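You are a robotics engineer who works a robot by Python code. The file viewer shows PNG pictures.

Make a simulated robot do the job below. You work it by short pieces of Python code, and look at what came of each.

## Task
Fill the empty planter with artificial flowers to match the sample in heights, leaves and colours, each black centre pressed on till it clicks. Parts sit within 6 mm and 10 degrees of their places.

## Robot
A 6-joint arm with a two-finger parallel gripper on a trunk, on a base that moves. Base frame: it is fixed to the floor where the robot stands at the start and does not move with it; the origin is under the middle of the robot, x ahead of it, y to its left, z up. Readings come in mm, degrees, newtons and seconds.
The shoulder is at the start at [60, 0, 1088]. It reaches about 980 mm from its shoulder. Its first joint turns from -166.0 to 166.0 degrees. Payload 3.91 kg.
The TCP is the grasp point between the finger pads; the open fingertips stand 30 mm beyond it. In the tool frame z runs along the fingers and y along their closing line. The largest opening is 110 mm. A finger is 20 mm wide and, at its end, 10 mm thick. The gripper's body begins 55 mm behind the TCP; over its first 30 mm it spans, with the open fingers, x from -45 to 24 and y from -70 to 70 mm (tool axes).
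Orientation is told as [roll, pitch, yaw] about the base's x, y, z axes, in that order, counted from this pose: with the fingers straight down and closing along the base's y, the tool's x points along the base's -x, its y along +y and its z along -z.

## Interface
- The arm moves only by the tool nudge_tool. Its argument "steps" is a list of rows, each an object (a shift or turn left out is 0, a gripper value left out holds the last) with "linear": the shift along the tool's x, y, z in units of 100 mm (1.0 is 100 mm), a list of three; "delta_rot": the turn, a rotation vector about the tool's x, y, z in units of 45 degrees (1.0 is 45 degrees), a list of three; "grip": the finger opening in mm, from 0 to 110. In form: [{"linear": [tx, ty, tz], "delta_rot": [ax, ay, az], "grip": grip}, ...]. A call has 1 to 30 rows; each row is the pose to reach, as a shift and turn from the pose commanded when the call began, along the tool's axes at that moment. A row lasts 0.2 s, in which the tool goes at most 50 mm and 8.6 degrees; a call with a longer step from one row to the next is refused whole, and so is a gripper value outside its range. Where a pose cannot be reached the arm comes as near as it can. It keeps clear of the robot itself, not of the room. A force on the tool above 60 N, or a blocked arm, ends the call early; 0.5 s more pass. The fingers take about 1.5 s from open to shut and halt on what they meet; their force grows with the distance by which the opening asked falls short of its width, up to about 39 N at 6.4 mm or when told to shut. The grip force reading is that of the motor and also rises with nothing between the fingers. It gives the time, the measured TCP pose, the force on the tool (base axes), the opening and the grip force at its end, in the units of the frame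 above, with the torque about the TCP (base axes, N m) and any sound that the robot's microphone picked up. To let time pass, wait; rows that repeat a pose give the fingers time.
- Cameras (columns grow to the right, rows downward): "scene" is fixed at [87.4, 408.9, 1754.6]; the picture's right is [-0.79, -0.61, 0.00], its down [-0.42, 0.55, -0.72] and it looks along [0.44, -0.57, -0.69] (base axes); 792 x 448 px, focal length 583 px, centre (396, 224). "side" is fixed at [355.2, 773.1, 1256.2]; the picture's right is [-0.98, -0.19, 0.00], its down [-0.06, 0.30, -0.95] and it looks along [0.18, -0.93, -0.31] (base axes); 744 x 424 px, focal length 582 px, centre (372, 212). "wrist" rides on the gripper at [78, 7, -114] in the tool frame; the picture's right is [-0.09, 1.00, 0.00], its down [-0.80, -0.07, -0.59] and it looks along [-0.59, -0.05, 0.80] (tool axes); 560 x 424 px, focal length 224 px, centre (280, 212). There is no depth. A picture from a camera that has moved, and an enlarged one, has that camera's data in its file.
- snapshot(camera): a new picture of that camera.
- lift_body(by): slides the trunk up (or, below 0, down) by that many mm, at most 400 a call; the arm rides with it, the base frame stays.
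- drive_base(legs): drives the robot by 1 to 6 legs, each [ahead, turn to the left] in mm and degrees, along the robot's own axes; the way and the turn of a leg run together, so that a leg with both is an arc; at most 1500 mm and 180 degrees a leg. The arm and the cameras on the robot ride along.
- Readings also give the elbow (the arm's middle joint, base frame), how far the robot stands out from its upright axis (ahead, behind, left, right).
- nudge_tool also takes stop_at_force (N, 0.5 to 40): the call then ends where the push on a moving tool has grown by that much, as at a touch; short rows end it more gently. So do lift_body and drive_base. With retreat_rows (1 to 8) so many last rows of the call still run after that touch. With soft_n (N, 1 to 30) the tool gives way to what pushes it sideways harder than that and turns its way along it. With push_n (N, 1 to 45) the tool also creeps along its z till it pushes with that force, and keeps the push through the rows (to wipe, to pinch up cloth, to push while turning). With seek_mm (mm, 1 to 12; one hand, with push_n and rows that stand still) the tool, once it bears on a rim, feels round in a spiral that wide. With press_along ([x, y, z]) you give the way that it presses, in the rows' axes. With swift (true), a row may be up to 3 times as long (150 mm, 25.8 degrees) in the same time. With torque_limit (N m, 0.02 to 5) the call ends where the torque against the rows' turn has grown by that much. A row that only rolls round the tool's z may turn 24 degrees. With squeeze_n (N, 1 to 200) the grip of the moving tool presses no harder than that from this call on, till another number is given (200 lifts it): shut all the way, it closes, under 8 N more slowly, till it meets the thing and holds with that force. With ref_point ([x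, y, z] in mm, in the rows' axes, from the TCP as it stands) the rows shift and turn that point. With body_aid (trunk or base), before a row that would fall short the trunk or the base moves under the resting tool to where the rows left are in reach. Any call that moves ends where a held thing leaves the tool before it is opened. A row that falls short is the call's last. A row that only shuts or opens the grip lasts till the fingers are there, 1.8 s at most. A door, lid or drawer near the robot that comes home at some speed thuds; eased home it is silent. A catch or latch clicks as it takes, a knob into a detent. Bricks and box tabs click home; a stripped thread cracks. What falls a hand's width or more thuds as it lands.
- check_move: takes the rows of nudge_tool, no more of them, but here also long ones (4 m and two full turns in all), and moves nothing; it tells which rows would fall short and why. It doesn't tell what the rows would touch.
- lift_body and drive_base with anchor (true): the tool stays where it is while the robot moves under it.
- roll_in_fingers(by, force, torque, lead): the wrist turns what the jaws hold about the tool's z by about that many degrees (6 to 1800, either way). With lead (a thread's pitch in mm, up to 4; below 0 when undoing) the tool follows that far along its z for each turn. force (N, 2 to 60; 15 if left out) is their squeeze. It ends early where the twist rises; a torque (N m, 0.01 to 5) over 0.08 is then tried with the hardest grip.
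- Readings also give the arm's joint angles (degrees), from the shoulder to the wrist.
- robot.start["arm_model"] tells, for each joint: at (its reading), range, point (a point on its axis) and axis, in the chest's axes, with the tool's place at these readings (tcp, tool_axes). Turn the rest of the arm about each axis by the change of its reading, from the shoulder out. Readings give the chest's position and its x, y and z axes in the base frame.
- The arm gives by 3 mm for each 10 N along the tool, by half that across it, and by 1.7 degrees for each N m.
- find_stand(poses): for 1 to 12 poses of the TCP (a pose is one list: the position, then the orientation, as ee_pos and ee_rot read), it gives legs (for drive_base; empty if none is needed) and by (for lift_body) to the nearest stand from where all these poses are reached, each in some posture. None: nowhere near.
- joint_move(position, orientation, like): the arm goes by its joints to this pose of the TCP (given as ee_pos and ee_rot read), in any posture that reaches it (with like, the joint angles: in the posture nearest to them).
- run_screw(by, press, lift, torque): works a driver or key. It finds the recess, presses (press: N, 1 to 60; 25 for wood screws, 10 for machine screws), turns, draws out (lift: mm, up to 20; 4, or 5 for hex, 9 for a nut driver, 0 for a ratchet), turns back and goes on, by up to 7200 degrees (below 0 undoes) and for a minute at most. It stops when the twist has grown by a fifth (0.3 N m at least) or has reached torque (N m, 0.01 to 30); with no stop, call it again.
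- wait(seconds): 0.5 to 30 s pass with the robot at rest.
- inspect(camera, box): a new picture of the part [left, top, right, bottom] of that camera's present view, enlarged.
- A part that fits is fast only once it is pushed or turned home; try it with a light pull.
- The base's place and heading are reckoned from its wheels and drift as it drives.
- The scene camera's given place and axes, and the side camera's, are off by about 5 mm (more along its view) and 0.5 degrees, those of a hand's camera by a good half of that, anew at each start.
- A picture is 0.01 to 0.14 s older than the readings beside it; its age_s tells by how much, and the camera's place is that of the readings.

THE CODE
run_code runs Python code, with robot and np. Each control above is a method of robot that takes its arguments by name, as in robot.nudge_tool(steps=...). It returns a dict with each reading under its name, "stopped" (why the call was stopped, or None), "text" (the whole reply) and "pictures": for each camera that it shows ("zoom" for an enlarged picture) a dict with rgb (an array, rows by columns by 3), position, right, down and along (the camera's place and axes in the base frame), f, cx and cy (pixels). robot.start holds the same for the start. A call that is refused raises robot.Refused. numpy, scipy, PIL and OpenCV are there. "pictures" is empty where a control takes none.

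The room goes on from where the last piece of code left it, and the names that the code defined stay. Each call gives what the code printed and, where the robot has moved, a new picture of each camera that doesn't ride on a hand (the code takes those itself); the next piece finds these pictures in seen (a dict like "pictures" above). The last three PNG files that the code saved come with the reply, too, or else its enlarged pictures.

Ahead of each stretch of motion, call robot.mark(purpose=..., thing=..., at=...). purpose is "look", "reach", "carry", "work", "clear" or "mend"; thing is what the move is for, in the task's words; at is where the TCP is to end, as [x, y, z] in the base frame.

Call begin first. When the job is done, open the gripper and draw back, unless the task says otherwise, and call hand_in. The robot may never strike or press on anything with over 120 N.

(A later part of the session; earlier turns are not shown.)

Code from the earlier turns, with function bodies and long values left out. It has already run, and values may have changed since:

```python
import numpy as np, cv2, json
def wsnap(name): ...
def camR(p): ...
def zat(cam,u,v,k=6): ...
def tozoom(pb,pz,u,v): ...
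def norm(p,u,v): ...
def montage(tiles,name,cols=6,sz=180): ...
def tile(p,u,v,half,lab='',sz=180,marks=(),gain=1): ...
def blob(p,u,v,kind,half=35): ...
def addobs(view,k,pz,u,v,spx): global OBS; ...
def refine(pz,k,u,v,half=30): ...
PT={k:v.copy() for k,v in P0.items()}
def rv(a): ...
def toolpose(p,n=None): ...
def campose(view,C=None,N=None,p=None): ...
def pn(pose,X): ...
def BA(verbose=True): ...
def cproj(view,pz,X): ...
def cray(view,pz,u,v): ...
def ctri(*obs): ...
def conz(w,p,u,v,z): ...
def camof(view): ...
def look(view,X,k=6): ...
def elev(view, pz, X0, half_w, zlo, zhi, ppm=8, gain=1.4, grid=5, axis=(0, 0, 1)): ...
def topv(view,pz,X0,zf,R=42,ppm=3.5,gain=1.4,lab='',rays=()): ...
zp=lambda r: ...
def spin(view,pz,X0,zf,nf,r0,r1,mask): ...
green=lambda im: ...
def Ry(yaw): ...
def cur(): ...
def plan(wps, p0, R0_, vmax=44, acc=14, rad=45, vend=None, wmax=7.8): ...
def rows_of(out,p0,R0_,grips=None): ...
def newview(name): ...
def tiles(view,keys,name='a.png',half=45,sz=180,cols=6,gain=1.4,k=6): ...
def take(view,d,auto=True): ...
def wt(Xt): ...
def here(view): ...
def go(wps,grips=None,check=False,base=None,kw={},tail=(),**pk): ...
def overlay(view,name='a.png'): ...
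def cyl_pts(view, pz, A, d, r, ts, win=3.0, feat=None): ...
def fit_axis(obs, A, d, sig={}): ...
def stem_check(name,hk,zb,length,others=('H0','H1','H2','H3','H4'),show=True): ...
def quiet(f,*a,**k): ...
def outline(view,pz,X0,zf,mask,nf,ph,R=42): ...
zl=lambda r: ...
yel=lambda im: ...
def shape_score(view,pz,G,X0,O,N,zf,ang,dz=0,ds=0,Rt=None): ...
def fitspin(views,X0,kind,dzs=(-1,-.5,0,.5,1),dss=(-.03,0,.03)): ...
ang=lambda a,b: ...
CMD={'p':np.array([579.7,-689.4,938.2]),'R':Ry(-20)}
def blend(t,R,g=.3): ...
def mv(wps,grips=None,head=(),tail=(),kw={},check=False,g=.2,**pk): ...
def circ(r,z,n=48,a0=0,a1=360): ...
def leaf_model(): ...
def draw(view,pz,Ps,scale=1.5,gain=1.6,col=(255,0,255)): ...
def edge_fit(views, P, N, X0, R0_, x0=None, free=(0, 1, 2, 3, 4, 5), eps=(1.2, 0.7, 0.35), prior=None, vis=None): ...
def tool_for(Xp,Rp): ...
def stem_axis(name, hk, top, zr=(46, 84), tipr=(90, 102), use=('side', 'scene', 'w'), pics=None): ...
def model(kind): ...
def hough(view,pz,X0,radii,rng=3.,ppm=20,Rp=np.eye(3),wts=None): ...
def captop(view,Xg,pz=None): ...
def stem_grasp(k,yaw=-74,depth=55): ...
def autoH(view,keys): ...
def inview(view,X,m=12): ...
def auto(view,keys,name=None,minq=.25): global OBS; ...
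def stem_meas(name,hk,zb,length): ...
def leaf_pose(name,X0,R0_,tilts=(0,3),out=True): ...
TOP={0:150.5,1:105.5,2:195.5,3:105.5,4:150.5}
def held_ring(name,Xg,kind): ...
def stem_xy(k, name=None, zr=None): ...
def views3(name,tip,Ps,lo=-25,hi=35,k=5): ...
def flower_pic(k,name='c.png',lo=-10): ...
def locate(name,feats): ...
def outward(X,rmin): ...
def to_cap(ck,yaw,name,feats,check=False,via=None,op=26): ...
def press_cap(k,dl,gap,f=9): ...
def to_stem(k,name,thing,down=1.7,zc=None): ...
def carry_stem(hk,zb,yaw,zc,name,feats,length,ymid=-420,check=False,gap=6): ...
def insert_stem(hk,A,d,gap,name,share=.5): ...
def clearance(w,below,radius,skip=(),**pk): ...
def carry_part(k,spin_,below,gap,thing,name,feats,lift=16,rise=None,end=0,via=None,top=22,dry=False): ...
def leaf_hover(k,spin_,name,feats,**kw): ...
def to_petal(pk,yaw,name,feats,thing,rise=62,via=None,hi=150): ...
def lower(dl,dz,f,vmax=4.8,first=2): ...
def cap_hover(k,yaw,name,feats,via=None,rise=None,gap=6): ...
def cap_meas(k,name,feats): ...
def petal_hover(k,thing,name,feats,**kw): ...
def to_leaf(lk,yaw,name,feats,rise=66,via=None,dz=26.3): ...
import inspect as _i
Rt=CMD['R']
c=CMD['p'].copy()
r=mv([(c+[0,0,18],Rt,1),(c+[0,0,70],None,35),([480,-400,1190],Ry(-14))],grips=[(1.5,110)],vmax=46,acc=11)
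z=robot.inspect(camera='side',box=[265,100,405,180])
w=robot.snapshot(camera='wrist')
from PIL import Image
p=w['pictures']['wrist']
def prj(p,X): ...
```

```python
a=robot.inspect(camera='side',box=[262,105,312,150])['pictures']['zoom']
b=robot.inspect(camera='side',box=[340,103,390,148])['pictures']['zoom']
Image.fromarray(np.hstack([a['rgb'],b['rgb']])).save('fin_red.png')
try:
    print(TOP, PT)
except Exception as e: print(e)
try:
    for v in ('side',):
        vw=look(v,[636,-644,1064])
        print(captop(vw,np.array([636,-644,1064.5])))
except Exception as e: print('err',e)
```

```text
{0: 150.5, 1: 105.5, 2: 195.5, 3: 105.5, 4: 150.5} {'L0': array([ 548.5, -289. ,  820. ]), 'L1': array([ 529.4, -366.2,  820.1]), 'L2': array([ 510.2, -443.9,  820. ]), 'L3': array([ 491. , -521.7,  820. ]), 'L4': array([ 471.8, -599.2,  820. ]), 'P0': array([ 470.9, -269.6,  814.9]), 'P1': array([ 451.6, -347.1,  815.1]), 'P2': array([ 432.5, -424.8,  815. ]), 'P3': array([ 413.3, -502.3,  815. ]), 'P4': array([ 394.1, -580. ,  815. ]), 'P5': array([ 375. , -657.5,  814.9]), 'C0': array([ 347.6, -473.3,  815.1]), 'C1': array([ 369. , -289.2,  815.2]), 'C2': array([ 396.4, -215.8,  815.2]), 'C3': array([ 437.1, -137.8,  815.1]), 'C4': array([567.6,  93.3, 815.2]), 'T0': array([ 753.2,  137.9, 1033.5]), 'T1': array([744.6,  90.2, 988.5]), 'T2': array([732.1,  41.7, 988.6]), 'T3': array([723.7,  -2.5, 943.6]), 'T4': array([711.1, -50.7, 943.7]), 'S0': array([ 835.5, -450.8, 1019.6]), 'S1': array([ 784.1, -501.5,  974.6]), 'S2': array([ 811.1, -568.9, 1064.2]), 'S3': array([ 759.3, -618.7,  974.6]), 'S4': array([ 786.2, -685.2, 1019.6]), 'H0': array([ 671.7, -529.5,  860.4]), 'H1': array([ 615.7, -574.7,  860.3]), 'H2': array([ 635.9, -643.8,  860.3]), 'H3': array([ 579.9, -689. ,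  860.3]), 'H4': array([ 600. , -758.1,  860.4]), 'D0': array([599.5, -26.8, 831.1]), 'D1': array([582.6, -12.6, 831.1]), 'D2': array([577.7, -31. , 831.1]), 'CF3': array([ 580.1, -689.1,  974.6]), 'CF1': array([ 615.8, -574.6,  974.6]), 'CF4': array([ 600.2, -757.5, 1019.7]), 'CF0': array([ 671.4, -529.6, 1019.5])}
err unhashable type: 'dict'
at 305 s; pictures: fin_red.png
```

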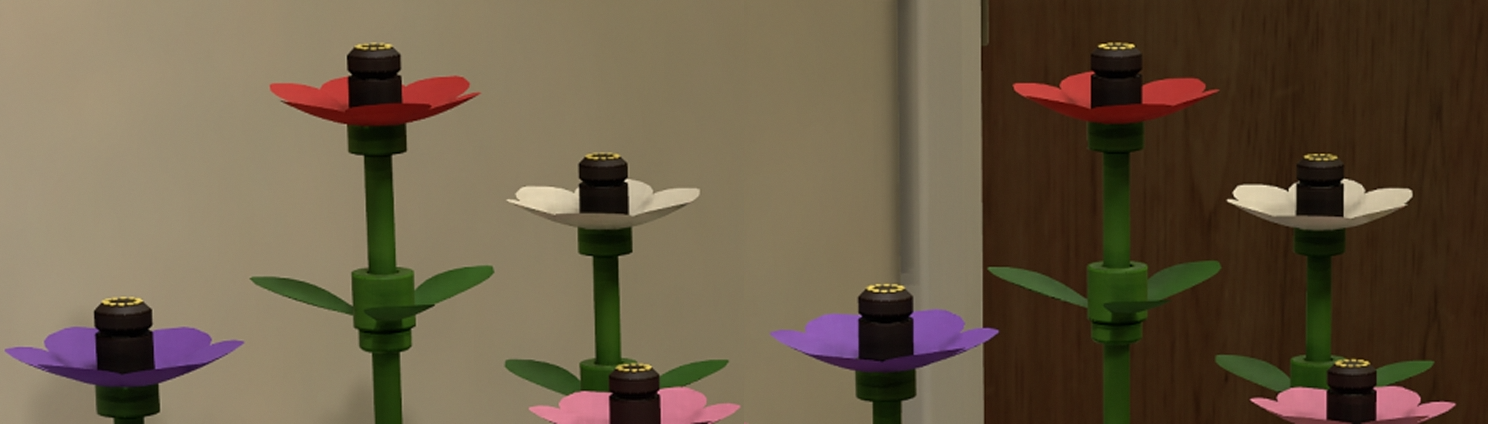

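```python
for X,n in (([635.9,-643.8,1064.4],'new red'),(PT['S2'],'sample red')):
    try: print(n,captop('side',np.array(X,float)))
    except Exception as e: print('err',repr(e))
```

```text
new red (array([ 636.7, -645.6, 1064.4]), {'position': array([ 355.2,  773.1, 1256.2]), 'right': array([-1. , -0.2,  0. ]), 'down': array([-0.1,  0.3, -1. ]), 'along': array([ 0.2, -0.9, -0.3]), 'f': 3494.8, 'cx': 414.0, 'cy': 842.0, 'age_s': 0.029, 'rgb': array([[[139, 123,  93],
        [140, 124,  93],
        [139, 123,  92],
        ...,
        [ 13,  20,  20],
        [ 14,  19,  19],
        [ 18,  22,  21]],

       [[137, 123,  92],
        [138, 123,  92],
        [139, 124,  92],
        ...,
        [ 14,  19,  20],
        [ 11,  15,  16],
        [ 19,  23,  22]],

       [[137, 123,  92],
        [137, 122,  91],
        [139, 124,  93],
        ...,
        [ 16,  21,  22],
        [ 12,  16,  16],
        [ 18,  22,  21]],

       ...,

       [[136, 124,  99],
        [136, 125,  99],
        [136, 124,  99],
        ...,
        [ 57,  39,  21],
        [ 53,  36,  17],
        [ 53,  35,  18]],

       [[134, 123,  97],
        [135, 123,  98],
        [137, 124,  99],
        ...,
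        [ 55,  37,  20],
        [ 52,  34,  16],
        [ 52,  33,  16]],

       [[132, 123,  96],
        [135, 123,  98],
        [136, 123,  98],
        ...,
        [ 55,  36,  19],
        [ 53,  34,  16],
        [ 51,  31,  15]]], shape=(424, 744, 3), dtype=uint8)})
sample red (array([ 812.4, -572.9, 1064.2]), {'position': array([ 355.2,  773.1, 1256.2]), 'right': array([-1. , -0.2,  0. ]), 'down': array([-0.1,  0.3, -1. ]), 'along': array([ 0.2, -0.9, -0.3]), 'f': 3494.8, 'cx': 882.0, 'cy': 830.0, 'age_s': 0.029, 'rgb': array([[[176, 162, 130],
        [176, 162, 130],
        [177, 162, 131],
        ...,
        [135, 124,  97],
        [135, 123,  97],
        [134, 123,  97]],

       [[177, 162, 130],
        [177, 162, 131],
        [175, 160, 130],
        ...,
        [136, 124,  98],
        [135, 123,  97],
        [134, 123,  97]],

       [[176, 160, 130],
        [176, 161, 131],
        [176, 161, 131],
        ...,
        [135, 123,  97],
        [134, 122,  96],
        [135, 124,  98]],

       ...,

       [[166, 153, 127],
        [165, 152, 126],
        [165, 151, 126],
        ...,
        [128, 119,  97],
        [129, 120,  98],
        [129, 120,  97]],

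       [[167, 154, 127],
        [165, 151, 125],
        [165, 151, 126],
        ...,
        [128, 120,  97],
        [128, 120,  98],
        [129, 120,  97]],

       [[167, 154, 127],
        [164, 150, 124],
        [165, 152, 126],
        ...,
        [126, 118,  96],
        [128, 119,  97],
        [130, 120,  98]]], shape=(424, 744, 3), dtype=uint8)})
at 305 s; pictures: 974_zoom.png, 975_zoom.png
```

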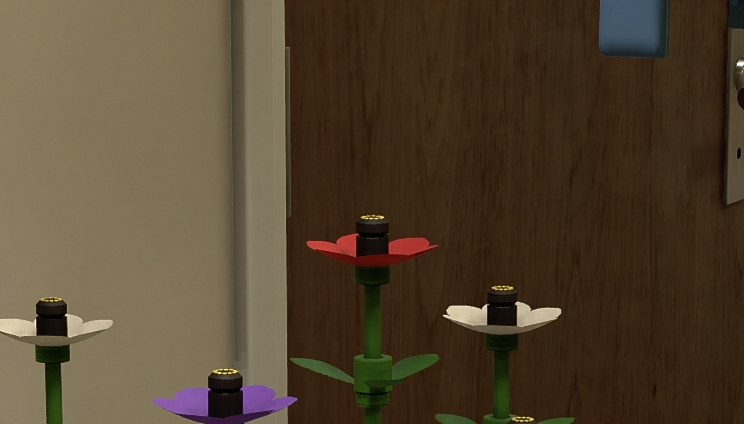

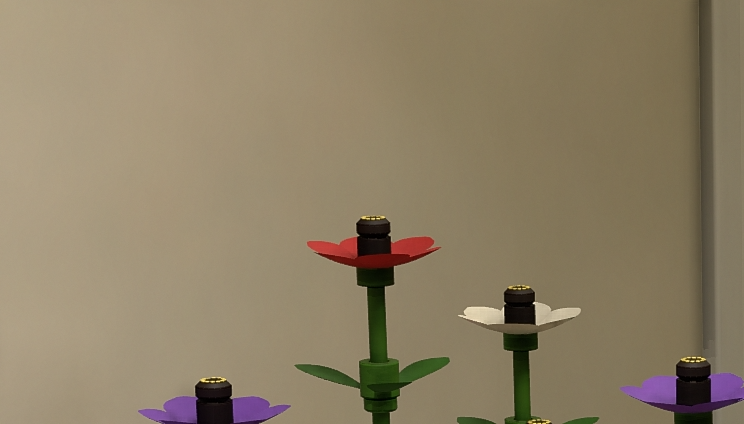

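Request:
hand_in()

```text
Handed in.
```

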